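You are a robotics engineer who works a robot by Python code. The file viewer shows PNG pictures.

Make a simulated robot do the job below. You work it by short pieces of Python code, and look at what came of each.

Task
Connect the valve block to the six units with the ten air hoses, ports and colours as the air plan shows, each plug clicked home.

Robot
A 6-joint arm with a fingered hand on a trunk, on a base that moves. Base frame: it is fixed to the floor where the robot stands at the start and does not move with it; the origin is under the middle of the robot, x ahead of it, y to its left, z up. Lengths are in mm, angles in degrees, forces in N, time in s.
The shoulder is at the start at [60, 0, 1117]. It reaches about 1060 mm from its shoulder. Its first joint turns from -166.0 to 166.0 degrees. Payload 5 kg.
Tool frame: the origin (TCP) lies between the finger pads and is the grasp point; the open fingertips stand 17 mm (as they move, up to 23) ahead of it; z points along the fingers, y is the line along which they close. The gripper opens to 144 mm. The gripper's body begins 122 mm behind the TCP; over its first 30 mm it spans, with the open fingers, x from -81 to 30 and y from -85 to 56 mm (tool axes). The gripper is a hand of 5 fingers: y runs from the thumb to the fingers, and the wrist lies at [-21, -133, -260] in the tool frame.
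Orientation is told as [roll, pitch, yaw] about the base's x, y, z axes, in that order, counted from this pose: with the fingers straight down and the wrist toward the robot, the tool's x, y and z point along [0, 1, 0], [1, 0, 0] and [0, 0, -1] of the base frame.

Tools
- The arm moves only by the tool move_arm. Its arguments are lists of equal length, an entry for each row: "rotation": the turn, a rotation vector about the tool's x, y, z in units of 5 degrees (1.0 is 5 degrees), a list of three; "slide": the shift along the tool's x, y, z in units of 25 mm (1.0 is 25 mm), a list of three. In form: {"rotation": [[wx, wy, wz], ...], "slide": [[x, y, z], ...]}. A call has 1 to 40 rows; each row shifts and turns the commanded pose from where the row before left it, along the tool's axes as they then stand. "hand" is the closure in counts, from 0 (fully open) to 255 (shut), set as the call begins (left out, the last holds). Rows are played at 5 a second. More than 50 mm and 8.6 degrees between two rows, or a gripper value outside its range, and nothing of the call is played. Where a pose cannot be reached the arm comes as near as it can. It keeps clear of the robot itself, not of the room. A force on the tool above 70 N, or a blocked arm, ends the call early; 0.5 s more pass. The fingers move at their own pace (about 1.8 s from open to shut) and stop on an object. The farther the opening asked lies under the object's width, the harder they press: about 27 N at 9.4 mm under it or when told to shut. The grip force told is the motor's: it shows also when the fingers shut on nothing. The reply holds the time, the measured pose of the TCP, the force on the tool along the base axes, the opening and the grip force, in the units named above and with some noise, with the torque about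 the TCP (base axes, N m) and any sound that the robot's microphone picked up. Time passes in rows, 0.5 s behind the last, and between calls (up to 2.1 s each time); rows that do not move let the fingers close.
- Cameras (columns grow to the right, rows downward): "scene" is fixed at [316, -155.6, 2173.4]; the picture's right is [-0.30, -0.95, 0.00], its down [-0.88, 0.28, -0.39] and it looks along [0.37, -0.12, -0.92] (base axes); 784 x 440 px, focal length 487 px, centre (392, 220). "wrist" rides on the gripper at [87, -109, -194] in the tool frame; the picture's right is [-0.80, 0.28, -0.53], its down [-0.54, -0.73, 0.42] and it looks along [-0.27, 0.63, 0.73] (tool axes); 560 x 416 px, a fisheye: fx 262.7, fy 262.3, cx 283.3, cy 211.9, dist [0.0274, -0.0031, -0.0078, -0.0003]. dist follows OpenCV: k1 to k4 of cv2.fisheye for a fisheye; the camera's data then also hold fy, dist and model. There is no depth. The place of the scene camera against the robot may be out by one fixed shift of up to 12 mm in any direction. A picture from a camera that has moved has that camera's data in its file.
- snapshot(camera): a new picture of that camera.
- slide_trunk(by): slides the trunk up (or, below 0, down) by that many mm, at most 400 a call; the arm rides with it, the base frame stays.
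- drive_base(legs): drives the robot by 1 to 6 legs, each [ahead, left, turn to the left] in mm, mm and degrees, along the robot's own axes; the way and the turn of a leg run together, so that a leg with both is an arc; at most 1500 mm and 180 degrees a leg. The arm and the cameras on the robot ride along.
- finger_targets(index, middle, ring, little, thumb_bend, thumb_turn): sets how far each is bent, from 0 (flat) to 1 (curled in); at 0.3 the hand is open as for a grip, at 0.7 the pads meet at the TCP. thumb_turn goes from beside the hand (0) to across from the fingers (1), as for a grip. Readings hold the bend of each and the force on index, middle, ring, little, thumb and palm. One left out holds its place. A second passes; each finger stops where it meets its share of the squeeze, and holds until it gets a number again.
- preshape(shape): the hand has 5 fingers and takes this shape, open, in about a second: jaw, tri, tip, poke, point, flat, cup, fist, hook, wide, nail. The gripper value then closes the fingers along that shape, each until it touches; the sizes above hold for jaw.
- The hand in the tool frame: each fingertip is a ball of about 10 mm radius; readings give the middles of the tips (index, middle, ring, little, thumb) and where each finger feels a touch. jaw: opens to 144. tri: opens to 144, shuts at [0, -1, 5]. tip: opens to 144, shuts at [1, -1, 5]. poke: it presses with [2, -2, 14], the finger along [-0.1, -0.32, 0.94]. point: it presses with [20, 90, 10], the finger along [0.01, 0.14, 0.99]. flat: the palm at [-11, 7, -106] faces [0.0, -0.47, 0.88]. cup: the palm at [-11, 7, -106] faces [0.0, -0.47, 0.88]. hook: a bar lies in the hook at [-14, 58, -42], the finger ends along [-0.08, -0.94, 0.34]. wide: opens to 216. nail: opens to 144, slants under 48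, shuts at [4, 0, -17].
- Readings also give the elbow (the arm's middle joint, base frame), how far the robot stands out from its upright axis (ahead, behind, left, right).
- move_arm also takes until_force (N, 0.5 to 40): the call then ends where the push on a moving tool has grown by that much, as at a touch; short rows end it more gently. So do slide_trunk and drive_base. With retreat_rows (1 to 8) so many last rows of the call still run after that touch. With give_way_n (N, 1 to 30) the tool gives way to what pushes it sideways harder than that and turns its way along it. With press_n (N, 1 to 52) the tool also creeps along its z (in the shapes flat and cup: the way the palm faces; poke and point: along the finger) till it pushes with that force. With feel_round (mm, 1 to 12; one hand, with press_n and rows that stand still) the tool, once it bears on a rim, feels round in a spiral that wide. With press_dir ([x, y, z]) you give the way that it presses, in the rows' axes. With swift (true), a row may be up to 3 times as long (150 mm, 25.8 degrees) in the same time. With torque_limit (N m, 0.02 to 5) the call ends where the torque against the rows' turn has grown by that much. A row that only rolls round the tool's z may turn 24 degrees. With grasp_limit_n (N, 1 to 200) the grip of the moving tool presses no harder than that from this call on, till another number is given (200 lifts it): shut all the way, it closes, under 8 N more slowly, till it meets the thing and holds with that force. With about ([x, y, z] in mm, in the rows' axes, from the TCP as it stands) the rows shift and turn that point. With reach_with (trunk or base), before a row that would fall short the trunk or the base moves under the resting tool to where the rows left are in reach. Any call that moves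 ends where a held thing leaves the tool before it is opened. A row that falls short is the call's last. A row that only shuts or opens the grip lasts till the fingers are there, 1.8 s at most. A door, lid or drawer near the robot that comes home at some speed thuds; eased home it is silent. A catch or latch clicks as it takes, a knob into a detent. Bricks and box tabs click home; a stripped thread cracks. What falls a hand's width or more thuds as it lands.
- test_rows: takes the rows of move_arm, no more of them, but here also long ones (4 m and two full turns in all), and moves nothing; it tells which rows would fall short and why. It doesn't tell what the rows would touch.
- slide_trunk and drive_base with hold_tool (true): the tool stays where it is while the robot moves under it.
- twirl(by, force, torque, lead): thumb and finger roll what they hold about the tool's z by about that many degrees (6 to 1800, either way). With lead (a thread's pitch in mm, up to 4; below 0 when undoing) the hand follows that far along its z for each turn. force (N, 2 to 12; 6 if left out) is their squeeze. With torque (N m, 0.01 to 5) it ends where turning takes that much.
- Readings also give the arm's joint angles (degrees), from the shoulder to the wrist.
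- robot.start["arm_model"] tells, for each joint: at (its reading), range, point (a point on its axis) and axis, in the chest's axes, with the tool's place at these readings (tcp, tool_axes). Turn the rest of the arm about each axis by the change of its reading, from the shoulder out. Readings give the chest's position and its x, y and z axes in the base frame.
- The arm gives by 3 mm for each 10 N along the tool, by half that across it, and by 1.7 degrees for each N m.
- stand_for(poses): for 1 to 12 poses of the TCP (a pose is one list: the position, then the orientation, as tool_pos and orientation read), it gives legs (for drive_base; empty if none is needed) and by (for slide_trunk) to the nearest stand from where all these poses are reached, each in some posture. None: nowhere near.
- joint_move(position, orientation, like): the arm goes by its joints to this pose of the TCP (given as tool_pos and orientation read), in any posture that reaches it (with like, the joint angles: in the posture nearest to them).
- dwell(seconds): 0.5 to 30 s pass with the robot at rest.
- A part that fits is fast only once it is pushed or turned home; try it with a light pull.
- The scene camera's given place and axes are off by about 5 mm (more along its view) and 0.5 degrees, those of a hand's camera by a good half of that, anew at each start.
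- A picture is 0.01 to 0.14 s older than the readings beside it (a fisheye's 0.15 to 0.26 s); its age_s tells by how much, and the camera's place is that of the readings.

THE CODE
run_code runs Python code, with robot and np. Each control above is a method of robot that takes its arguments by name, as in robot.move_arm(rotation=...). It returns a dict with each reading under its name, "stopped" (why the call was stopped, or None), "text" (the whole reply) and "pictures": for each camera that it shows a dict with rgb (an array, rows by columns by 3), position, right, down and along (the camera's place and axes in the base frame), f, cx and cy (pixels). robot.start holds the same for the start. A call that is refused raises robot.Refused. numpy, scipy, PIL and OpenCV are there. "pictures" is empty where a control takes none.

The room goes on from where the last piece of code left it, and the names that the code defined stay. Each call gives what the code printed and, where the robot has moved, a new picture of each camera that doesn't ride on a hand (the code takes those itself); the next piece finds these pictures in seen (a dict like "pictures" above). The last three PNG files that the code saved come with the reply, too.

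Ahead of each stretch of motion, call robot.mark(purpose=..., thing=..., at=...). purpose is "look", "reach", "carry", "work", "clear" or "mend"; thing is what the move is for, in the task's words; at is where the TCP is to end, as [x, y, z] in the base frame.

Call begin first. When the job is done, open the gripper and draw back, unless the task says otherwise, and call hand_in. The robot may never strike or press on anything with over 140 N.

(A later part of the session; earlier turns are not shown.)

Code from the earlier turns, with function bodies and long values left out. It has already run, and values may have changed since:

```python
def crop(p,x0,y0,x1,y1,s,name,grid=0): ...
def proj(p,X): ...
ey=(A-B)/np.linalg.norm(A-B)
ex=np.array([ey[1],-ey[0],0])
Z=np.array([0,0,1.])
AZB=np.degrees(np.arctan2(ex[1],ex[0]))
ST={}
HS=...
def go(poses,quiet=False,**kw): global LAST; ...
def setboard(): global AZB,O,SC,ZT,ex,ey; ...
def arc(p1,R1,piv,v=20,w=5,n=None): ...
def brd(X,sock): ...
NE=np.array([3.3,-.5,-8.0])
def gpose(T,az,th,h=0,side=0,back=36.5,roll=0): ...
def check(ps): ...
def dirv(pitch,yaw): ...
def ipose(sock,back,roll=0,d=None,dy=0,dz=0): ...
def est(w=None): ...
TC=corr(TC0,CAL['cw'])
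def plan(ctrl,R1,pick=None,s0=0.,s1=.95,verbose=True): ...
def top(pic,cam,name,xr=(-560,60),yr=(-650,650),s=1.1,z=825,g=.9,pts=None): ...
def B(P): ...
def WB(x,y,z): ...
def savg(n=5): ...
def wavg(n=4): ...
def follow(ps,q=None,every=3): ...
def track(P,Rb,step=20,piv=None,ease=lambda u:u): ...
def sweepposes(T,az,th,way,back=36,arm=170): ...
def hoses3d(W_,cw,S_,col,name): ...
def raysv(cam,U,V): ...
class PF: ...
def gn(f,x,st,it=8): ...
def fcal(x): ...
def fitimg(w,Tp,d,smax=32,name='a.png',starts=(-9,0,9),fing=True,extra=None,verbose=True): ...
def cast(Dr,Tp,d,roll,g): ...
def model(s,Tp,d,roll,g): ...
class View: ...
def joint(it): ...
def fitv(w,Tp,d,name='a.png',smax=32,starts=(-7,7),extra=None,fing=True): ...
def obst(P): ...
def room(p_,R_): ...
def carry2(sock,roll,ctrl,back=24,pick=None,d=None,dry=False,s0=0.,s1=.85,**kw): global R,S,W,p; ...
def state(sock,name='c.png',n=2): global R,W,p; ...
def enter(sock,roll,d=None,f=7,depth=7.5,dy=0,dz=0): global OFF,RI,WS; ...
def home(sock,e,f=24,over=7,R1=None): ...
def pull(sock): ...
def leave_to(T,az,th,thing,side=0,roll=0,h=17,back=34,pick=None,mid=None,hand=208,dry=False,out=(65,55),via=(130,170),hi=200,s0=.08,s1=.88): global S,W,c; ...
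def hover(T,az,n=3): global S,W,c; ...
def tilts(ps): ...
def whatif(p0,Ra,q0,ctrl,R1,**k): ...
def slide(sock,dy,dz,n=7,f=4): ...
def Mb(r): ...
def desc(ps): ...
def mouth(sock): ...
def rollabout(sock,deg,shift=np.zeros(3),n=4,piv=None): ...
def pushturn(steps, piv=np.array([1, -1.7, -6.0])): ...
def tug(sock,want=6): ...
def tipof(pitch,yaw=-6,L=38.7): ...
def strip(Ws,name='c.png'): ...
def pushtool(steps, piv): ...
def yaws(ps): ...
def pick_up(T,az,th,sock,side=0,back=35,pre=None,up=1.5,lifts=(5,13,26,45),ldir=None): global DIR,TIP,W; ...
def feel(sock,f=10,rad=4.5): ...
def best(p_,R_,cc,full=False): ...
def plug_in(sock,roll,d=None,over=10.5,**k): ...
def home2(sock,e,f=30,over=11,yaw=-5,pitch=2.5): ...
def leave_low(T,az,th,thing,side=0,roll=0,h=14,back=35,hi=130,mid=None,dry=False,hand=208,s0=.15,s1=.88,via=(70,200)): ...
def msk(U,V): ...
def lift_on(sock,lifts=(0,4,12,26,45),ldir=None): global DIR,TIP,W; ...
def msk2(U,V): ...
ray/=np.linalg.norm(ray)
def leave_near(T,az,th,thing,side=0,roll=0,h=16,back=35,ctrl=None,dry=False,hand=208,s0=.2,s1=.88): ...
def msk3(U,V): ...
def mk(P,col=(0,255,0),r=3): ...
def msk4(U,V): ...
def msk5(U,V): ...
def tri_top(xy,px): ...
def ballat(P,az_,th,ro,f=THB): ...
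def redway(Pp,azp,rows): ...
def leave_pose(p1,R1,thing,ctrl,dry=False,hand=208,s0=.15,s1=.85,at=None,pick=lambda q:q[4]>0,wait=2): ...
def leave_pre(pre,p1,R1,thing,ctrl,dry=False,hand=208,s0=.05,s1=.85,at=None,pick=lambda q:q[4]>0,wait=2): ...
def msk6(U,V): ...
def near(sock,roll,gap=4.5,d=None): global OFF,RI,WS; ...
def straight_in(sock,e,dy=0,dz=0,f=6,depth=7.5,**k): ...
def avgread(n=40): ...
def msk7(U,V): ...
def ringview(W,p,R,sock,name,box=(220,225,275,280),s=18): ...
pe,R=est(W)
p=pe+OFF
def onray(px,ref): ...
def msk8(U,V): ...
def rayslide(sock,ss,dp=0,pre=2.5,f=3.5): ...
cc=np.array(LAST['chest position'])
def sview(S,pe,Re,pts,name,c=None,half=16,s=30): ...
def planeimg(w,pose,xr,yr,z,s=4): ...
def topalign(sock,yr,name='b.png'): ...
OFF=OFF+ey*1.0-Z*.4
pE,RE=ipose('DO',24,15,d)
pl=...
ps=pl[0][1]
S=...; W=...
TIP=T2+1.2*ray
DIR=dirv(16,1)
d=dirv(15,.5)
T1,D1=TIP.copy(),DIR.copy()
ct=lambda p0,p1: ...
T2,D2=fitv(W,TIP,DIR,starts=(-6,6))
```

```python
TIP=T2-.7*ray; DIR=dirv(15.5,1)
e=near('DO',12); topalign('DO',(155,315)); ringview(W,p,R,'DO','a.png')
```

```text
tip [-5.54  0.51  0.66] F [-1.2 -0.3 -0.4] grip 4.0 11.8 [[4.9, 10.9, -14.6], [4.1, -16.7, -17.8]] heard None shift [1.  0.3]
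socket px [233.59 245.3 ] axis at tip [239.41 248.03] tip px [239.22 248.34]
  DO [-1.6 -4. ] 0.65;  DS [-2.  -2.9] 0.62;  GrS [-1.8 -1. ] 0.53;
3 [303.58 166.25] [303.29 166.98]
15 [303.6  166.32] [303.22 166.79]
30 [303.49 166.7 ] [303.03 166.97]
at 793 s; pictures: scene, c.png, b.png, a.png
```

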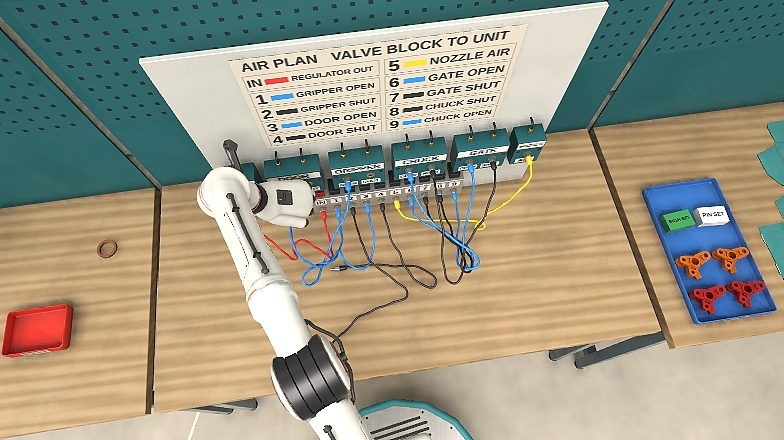

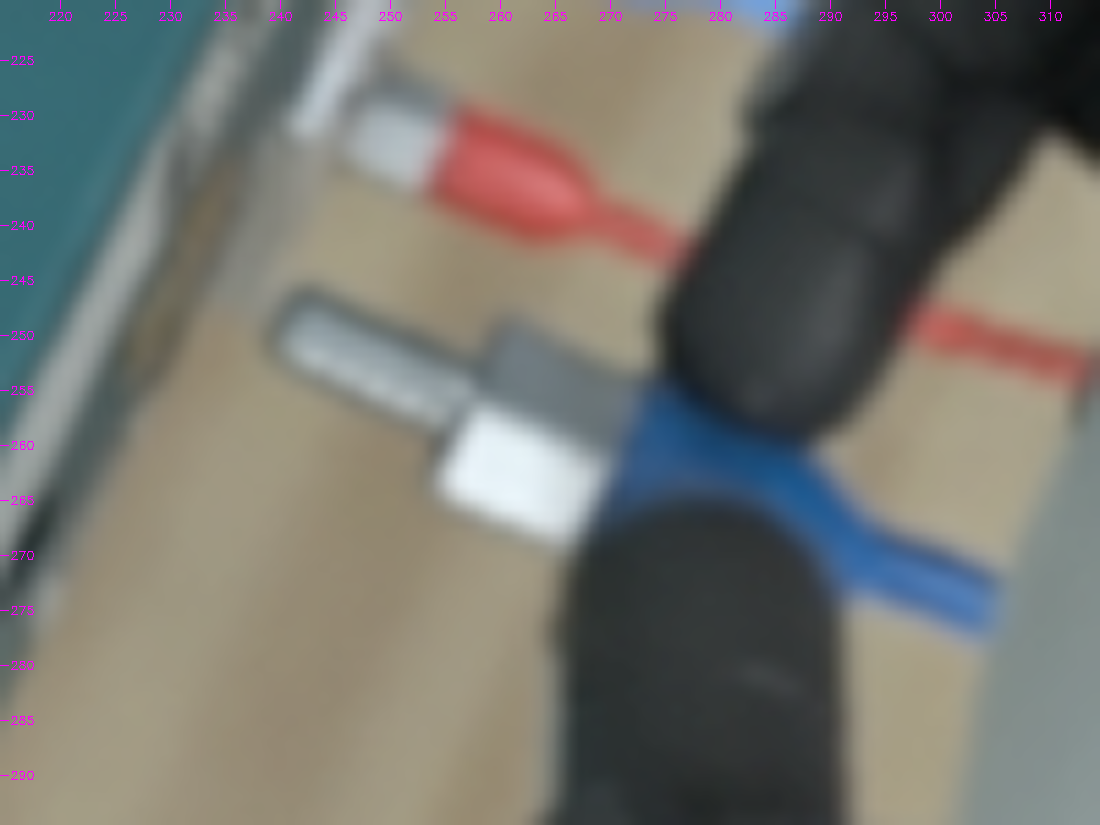

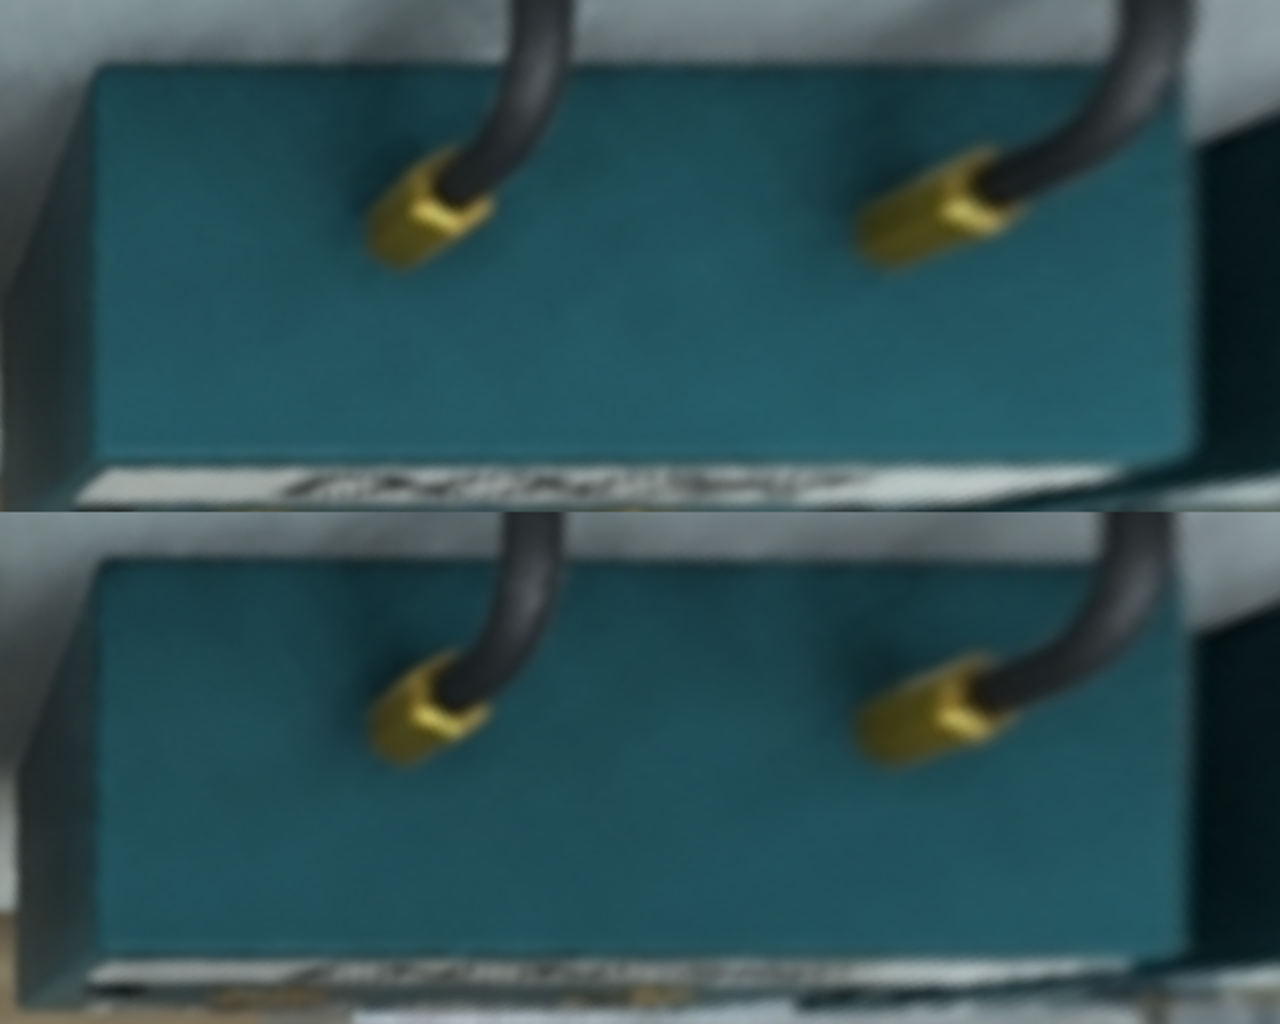

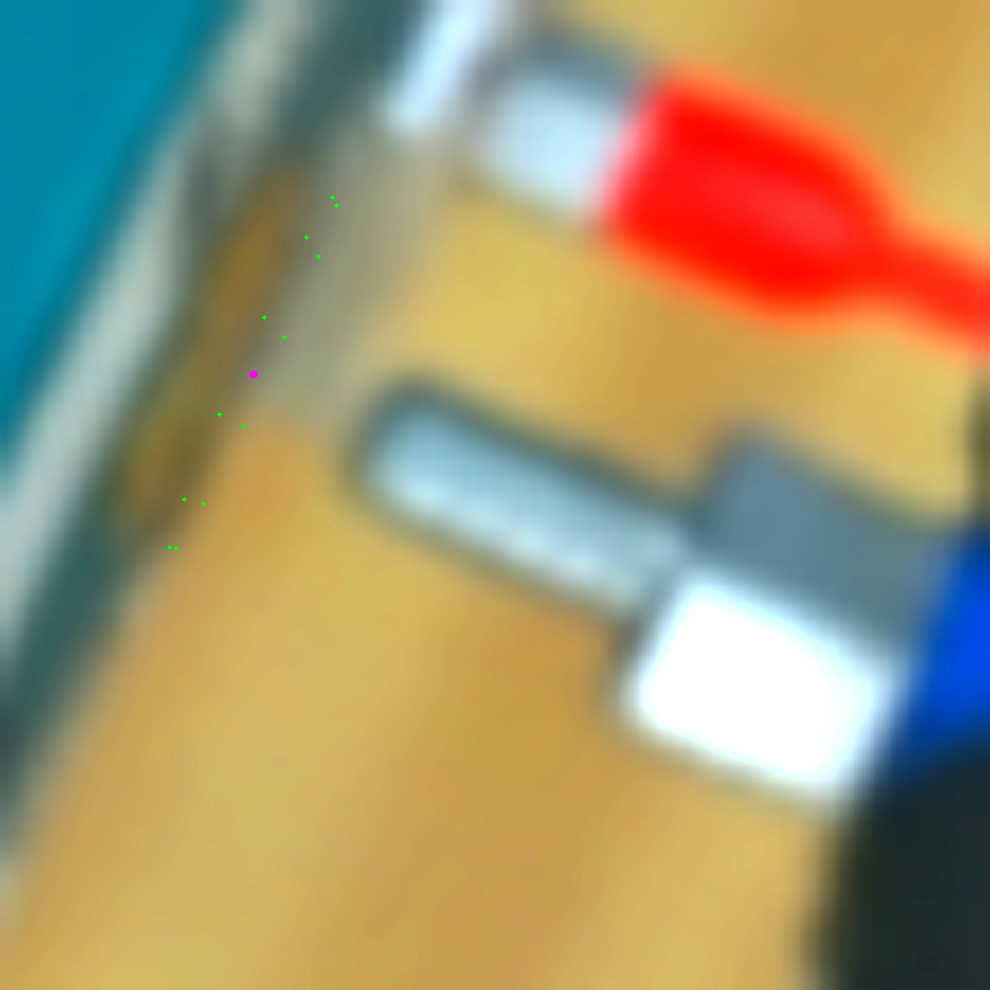

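```python
OFF=OFF-ex*1.8+Z*.4
ok,e=straight_in('DO',np.array([-7.4,0,0]),dy=-.6,dz=-1.1,f=7,over=11.5); print(ok,B(W['position']))
```

```text
stopped in row 6: 
tip [4.59 1.65 0.64] F [1.3 2.1 1.5] grip 3.7 27.0 [[4.9, 10.9, -14.6], [2.8, -17.0, -18.6]] heard None shift [1.  0.2]
[-28.  20. -29.]
None
tip [21.69 -1.99  2.45] F [-21.1   5.8   1.3] grip 4.6 26.9 [[4.9, 10.9, -14.6], [-3.5, -15.4, -19.3]] heard snap shift [0.5 5. ]
[ 12.  56. -60.] [24.7, 0.1, 0.0, 0.1, 30.9, 0.0] [[0.2, 4.7, -7.6], None, None, None, [0.1, -9.1, -10.0]]
pull 6.7
True [  15.47  324.31 1290.6 ]
at 798 s; pictures: scene, c.png
```

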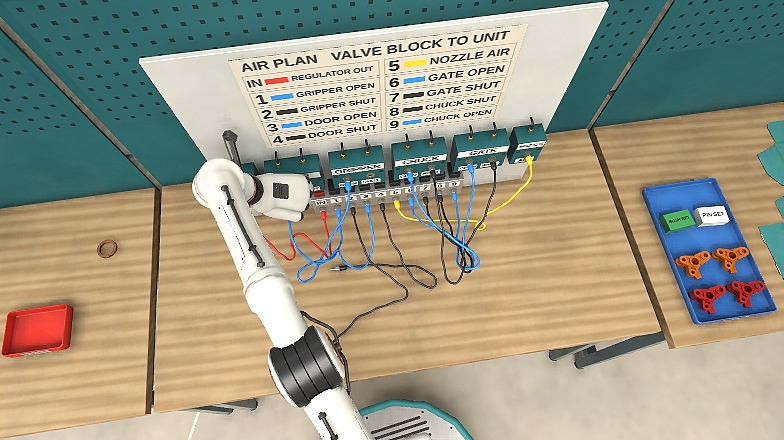

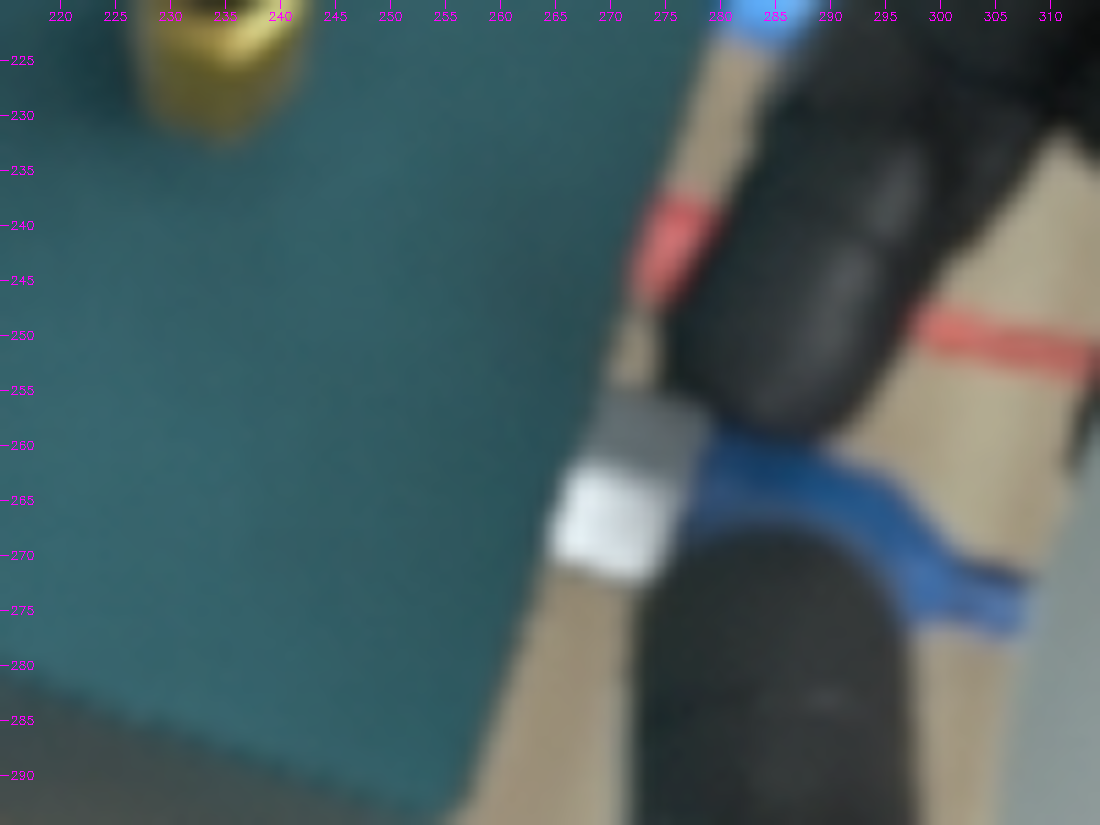

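```python
S=savg(10); top(S,SC,'a.png',(-500,30),(-250,420),1.9); W=wavg(4); crop(W,0,0,560,416,2,'b.png'); top(S,SC,'c.png',(-280,-40),(-20,280),4,z=828)
```

```text
at 798 s; pictures: a.png, b.png, c.png
```

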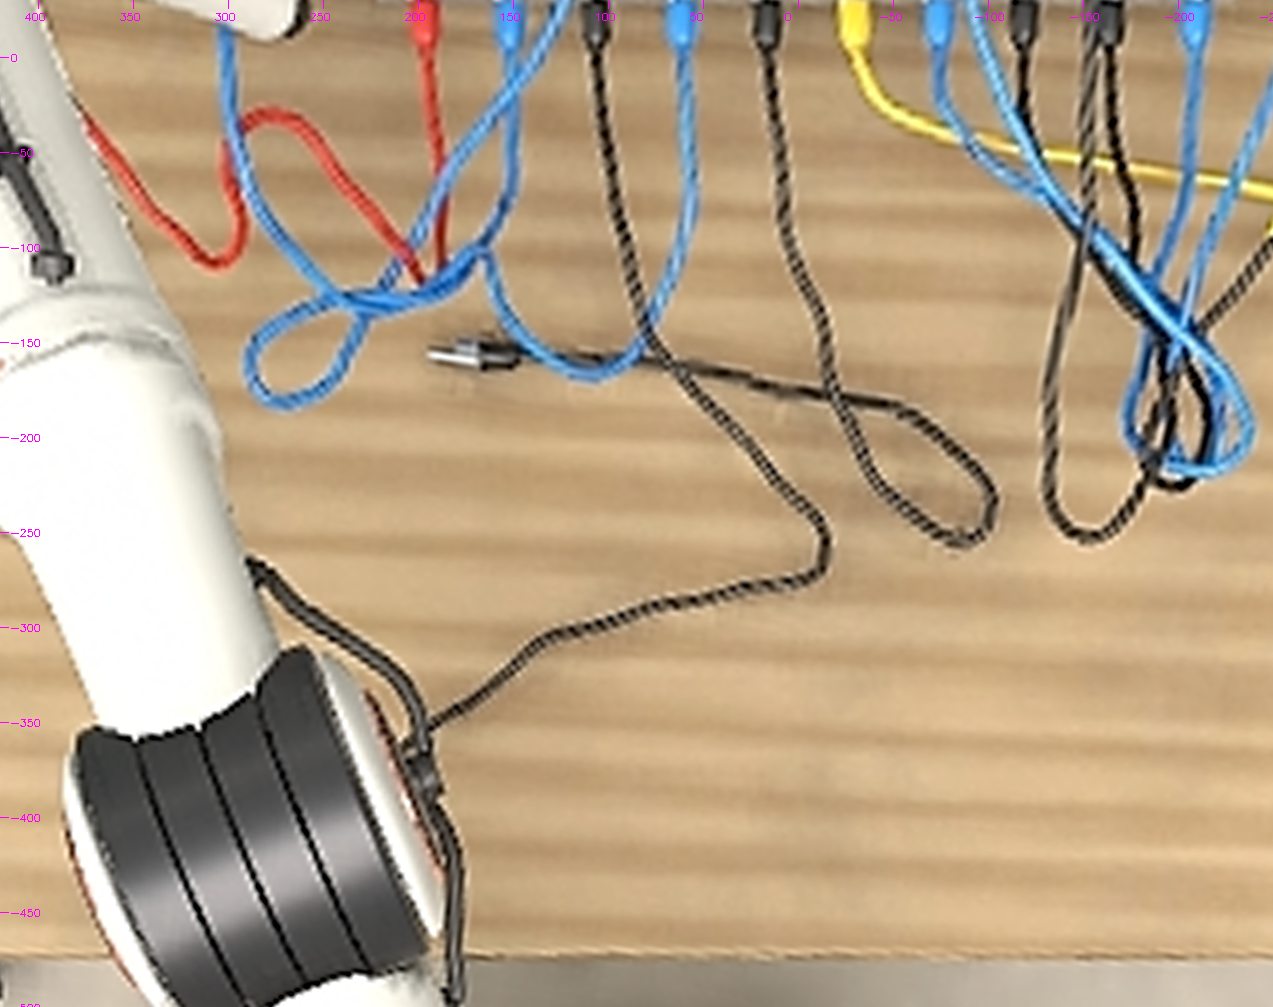

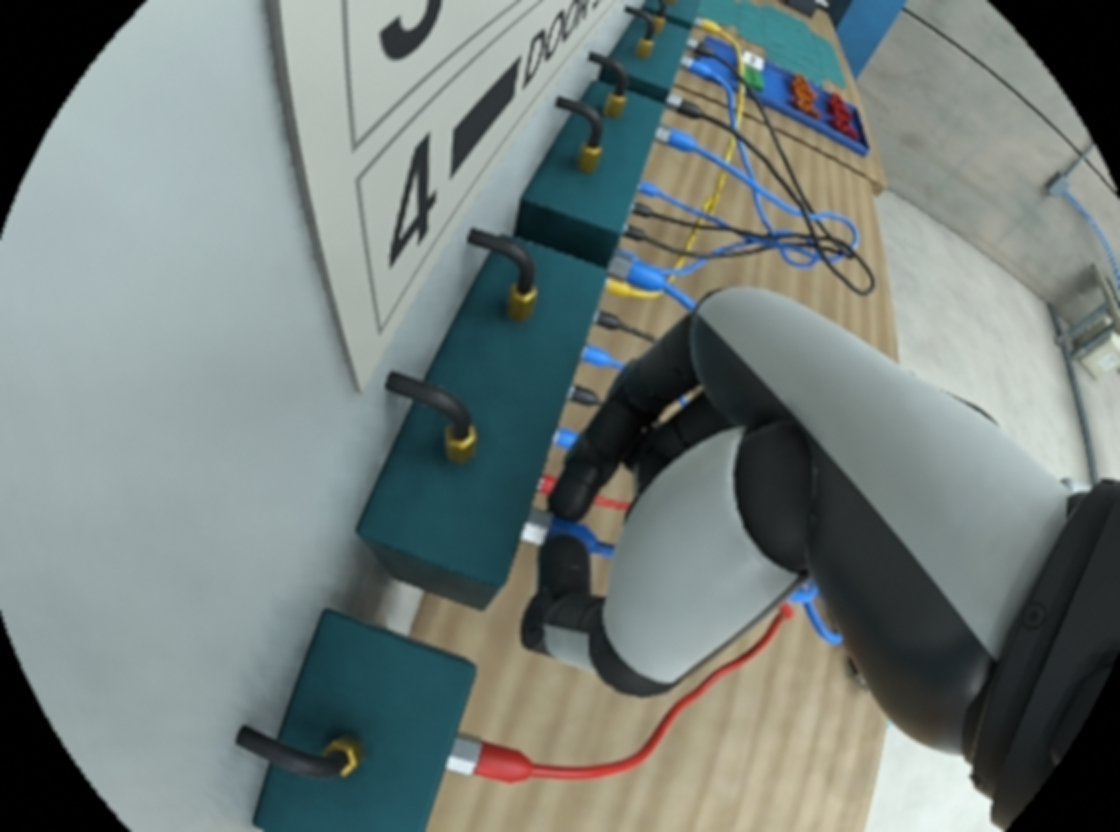

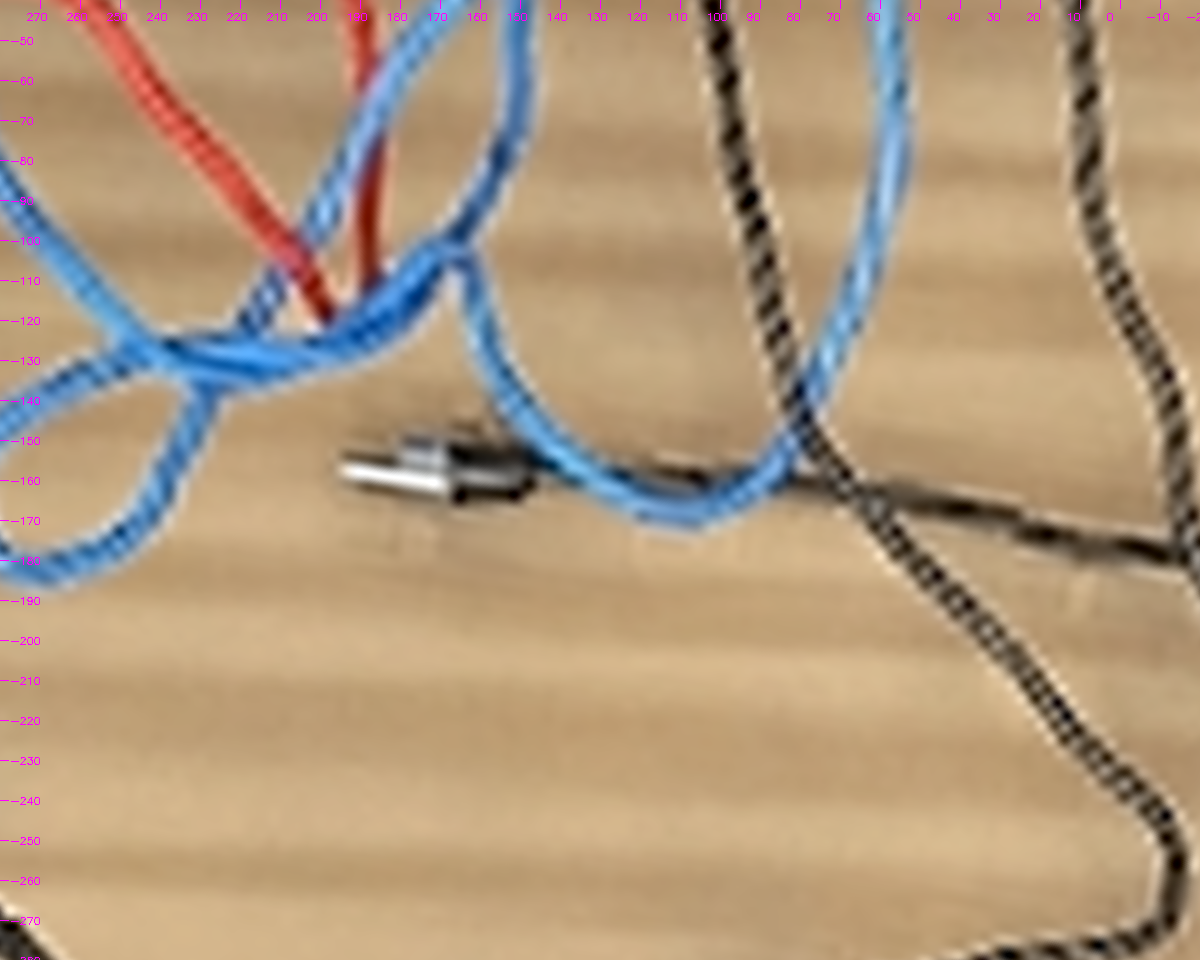

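```python
e_=est(); ST['p'],ST['R']=e_[0]+OFF-ex*1.5,e_[1]
T=WB(-156.5,194.5,828); az=AZB+88
p1,R1=gpose(T,az,28,h=18,back=35); print(best(p1,R1,cc,True))
print(np.array([np.r_[B(p1+R1@h_[:3]),h_[3]] for h_ in HS]).round().astype(int).tolist())
ct=lambda p0,up,p1:[p0+up*45-ex*70,WB(-330,220,1200),WB(-440,130,1000),p1-ex*230+Z*0-ey*20,p1-ex*80+Z*4-ey*8]
leave_pre([(12,4),(30,18)],p1,R1,'black hose plug',ct,dry=True,s0=.05,s1=.65)
```

```text
[17.0, 41.0, 115.0, 107.0, 34.0, -115.0]
[[-265, 150, 1045, 17], [-295, 24, 1055, 55], [-252, 49, 1005, 52], [-210, 68, 966, 50], [-169, 104, 941, 35], [-171, 60, 917, 35], [-123, 128, 915, 22], [-131, 62, 885, 22], [-135, 85, 858, 13], [-133, 127, 863, 13], [-208, 129, 919, 25], [-113, 147, 874, 13], [-193, 143, 870, 14]]
  no [  16.   40.  115.  107.   34. -115.] ('end', 130, array([  23.  ,   12.19,  147.  ,  103.68,   38.64, -121.12]))
at 798 s; pictures: none, as the robot has not moved
```

```python
ct=lambda p0,up,p1:[p0+up*55-ex*70,WB(-260,190,1220),WB(-310,100,1060),p1-ex*170-ey*35+Z*0,p1-ex*70+Z*2-ey*10]
leave_pre([(12,4),(30,18)],p1,R1,'black hose plug',ct,dry=True,s0=.05,s1=.75)
```

```text
end [  16.   40.  115.  107.   34. -115.] rows 27 clear (23, 195, 8) margin 11 turn 135 of 92 max tilt 57
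   [[-26, 263, 1072], [-51, 258, 1098], [-93, 246, 1122], [-131, 231, 1134], [-165, 215, 1136], [-196, 198, 1127], [-222, 183, 1111], [-243, 169, 1087], [-259, 157, 1057], [-271, 148, 1022], [-277, 141, 982], [-275, 137, 937], [-260, 139, 887], [-200, 153, 839], [-157, 160, 835]]
   cam [[3, 323, 1299], [-11, 320, 1317], [-23, 318, 1325], [-38, 308, 1339], [-50, 290, 1351]] [20, 34, 46, 64, 80, 94, 106, 116, 119, 123, 127, 128, 131, 135, 140, 147, 155, 163, 170, 154, 139, 123, 107, 91, 73, 45, 27, 24, 23]
at 798 s; pictures: none, as the robot has not moved
```

```python
p1,R1=gpose(T,az,28,h=20,back=35)
ct=lambda p0,up,p1:[p0+up*55-ex*70,WB(-260,190,1220),WB(-310,100,1060),p1-ex*170-ey*35+Z*0,p1-ex*70+Z*4-ey*10]
if leave_pre([(12,4),(30,18)],p1,R1,'black hose plug',ct,s0=.05,s1=.75,at=gpose(T,az,28,back=35)[0]): hover(T,az)
```

```text
end [  16.   40.  115.  106.   34. -114.] rows 27 clear (25, 198, 8) margin 11 turn 135 of 92 max tilt 57
   [[-26, 263, 1072], [-51, 258, 1098], [-93, 246, 1122], [-131, 231, 1134], [-165, 215, 1136], [-196, 198, 1128], [-222, 183, 1111], [-243, 169, 1087], [-259, 157, 1057], [-271, 148, 1023], [-277, 141, 983], [-275, 137, 939], [-260, 139, 889], [-200, 153, 842], [-157, 160, 837]]
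   cam [[3, 323, 1299], [-11, 320, 1317], [-23, 318, 1325], [-38, 308, 1339], [-51, 290, 1351]] [20, 34, 46, 64, 80, 94, 106, 117, 120, 123, 127, 129, 131, 135, 140, 147, 155, 163, 171, 155, 140, 125, 109, 93, 75, 47, 30, 26, 25]
  test: every row is in reach
t 806.6 stop None p [779.7, -138.8, 834.3] F [-1.7, 0.3, 0.0] w 27.1 0.1 q [16, 41, 115, 107, 34, -115] tr 1167.5 {"joints allow a turn about the tool's z of": [30.0, -90.0]}
   meas-cmd [-0.57 -0.78 -2.61] [ 0.73  0.06 -0.51]
at 807 s; pictures: scene, a.png, b.png, c.png
```

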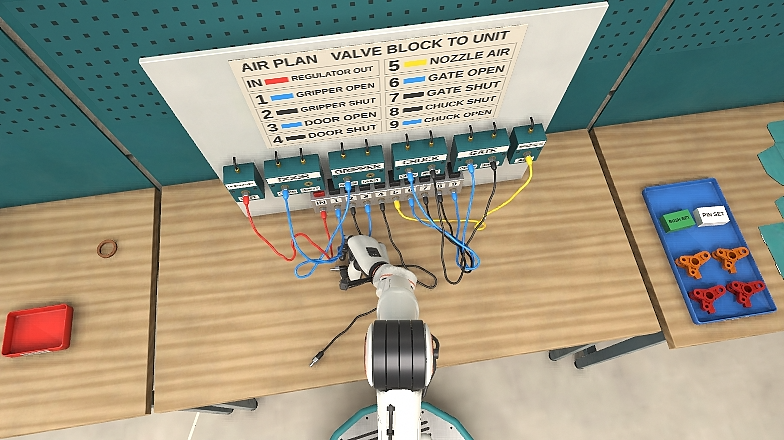

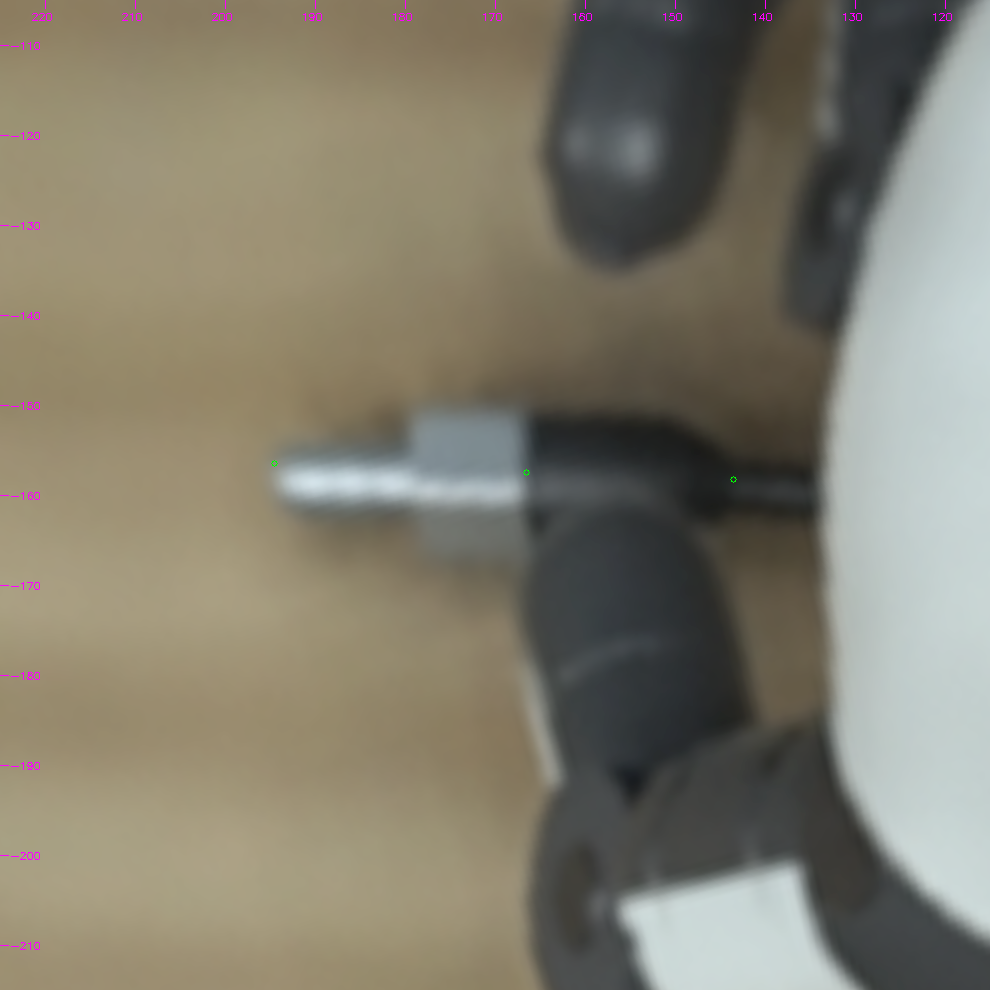

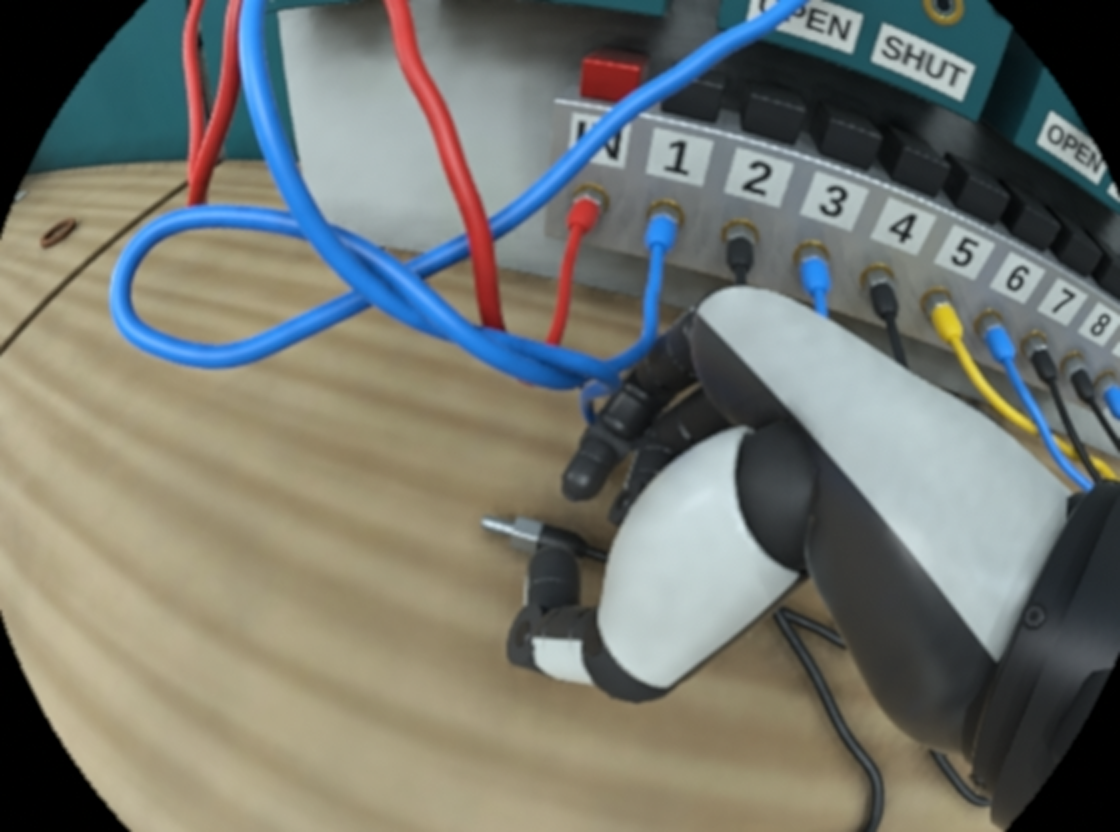

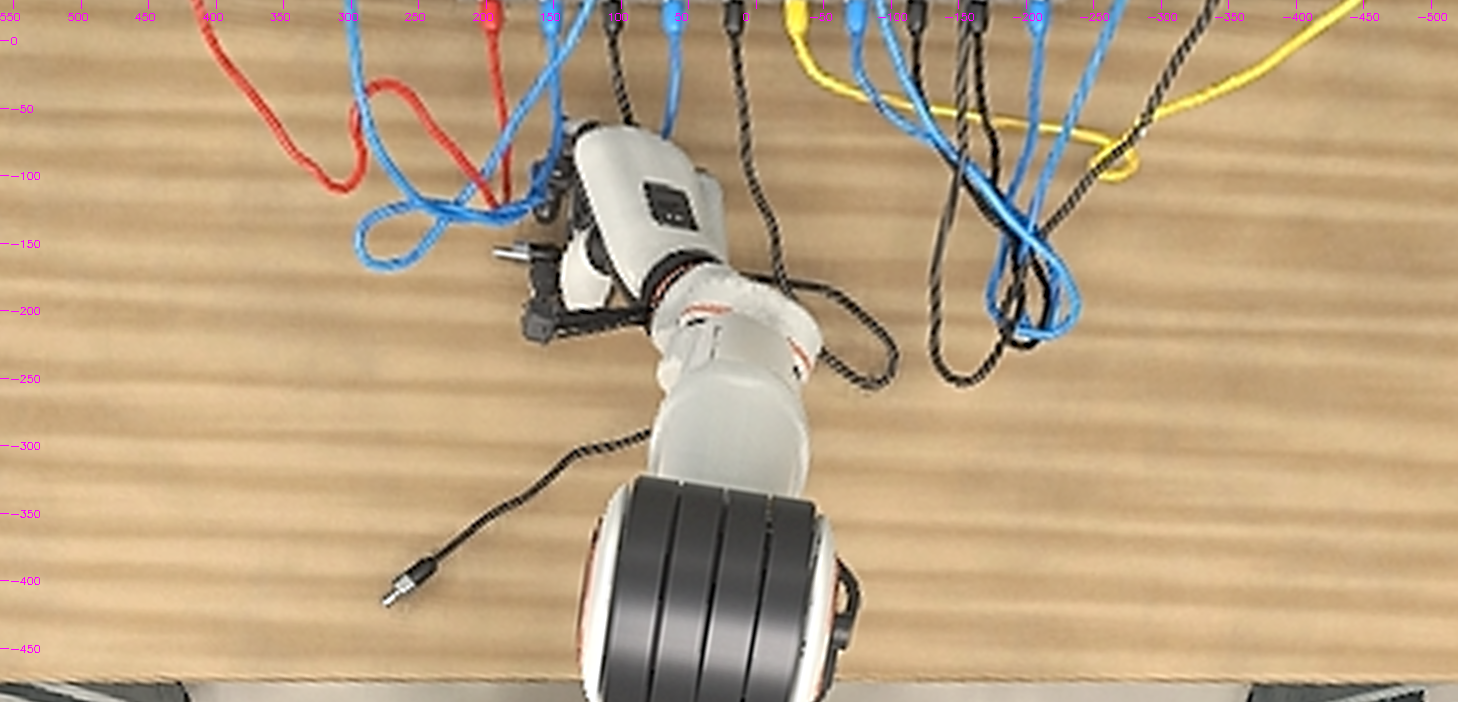

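```python
T=WB(-158.3,194.6,828); az=AZB+89.3
pa,Ra=gpose(T,az,28,4.5,0,35)
pre=arc(pa,Ra,NE,v=7,w=4)
ok=pick_up(T,az,28,'DS',side=0,back=35,pre=pre,ldir=-ex*2.2-ey*.4,lifts=(3,9,19,32,42)); print(ok)
```

```text
touch h 3.7 [-1.0, -0.6, 0.9] None True
NOT SHUT
False
at 808 s; pictures: scene, a.png, b.png
```

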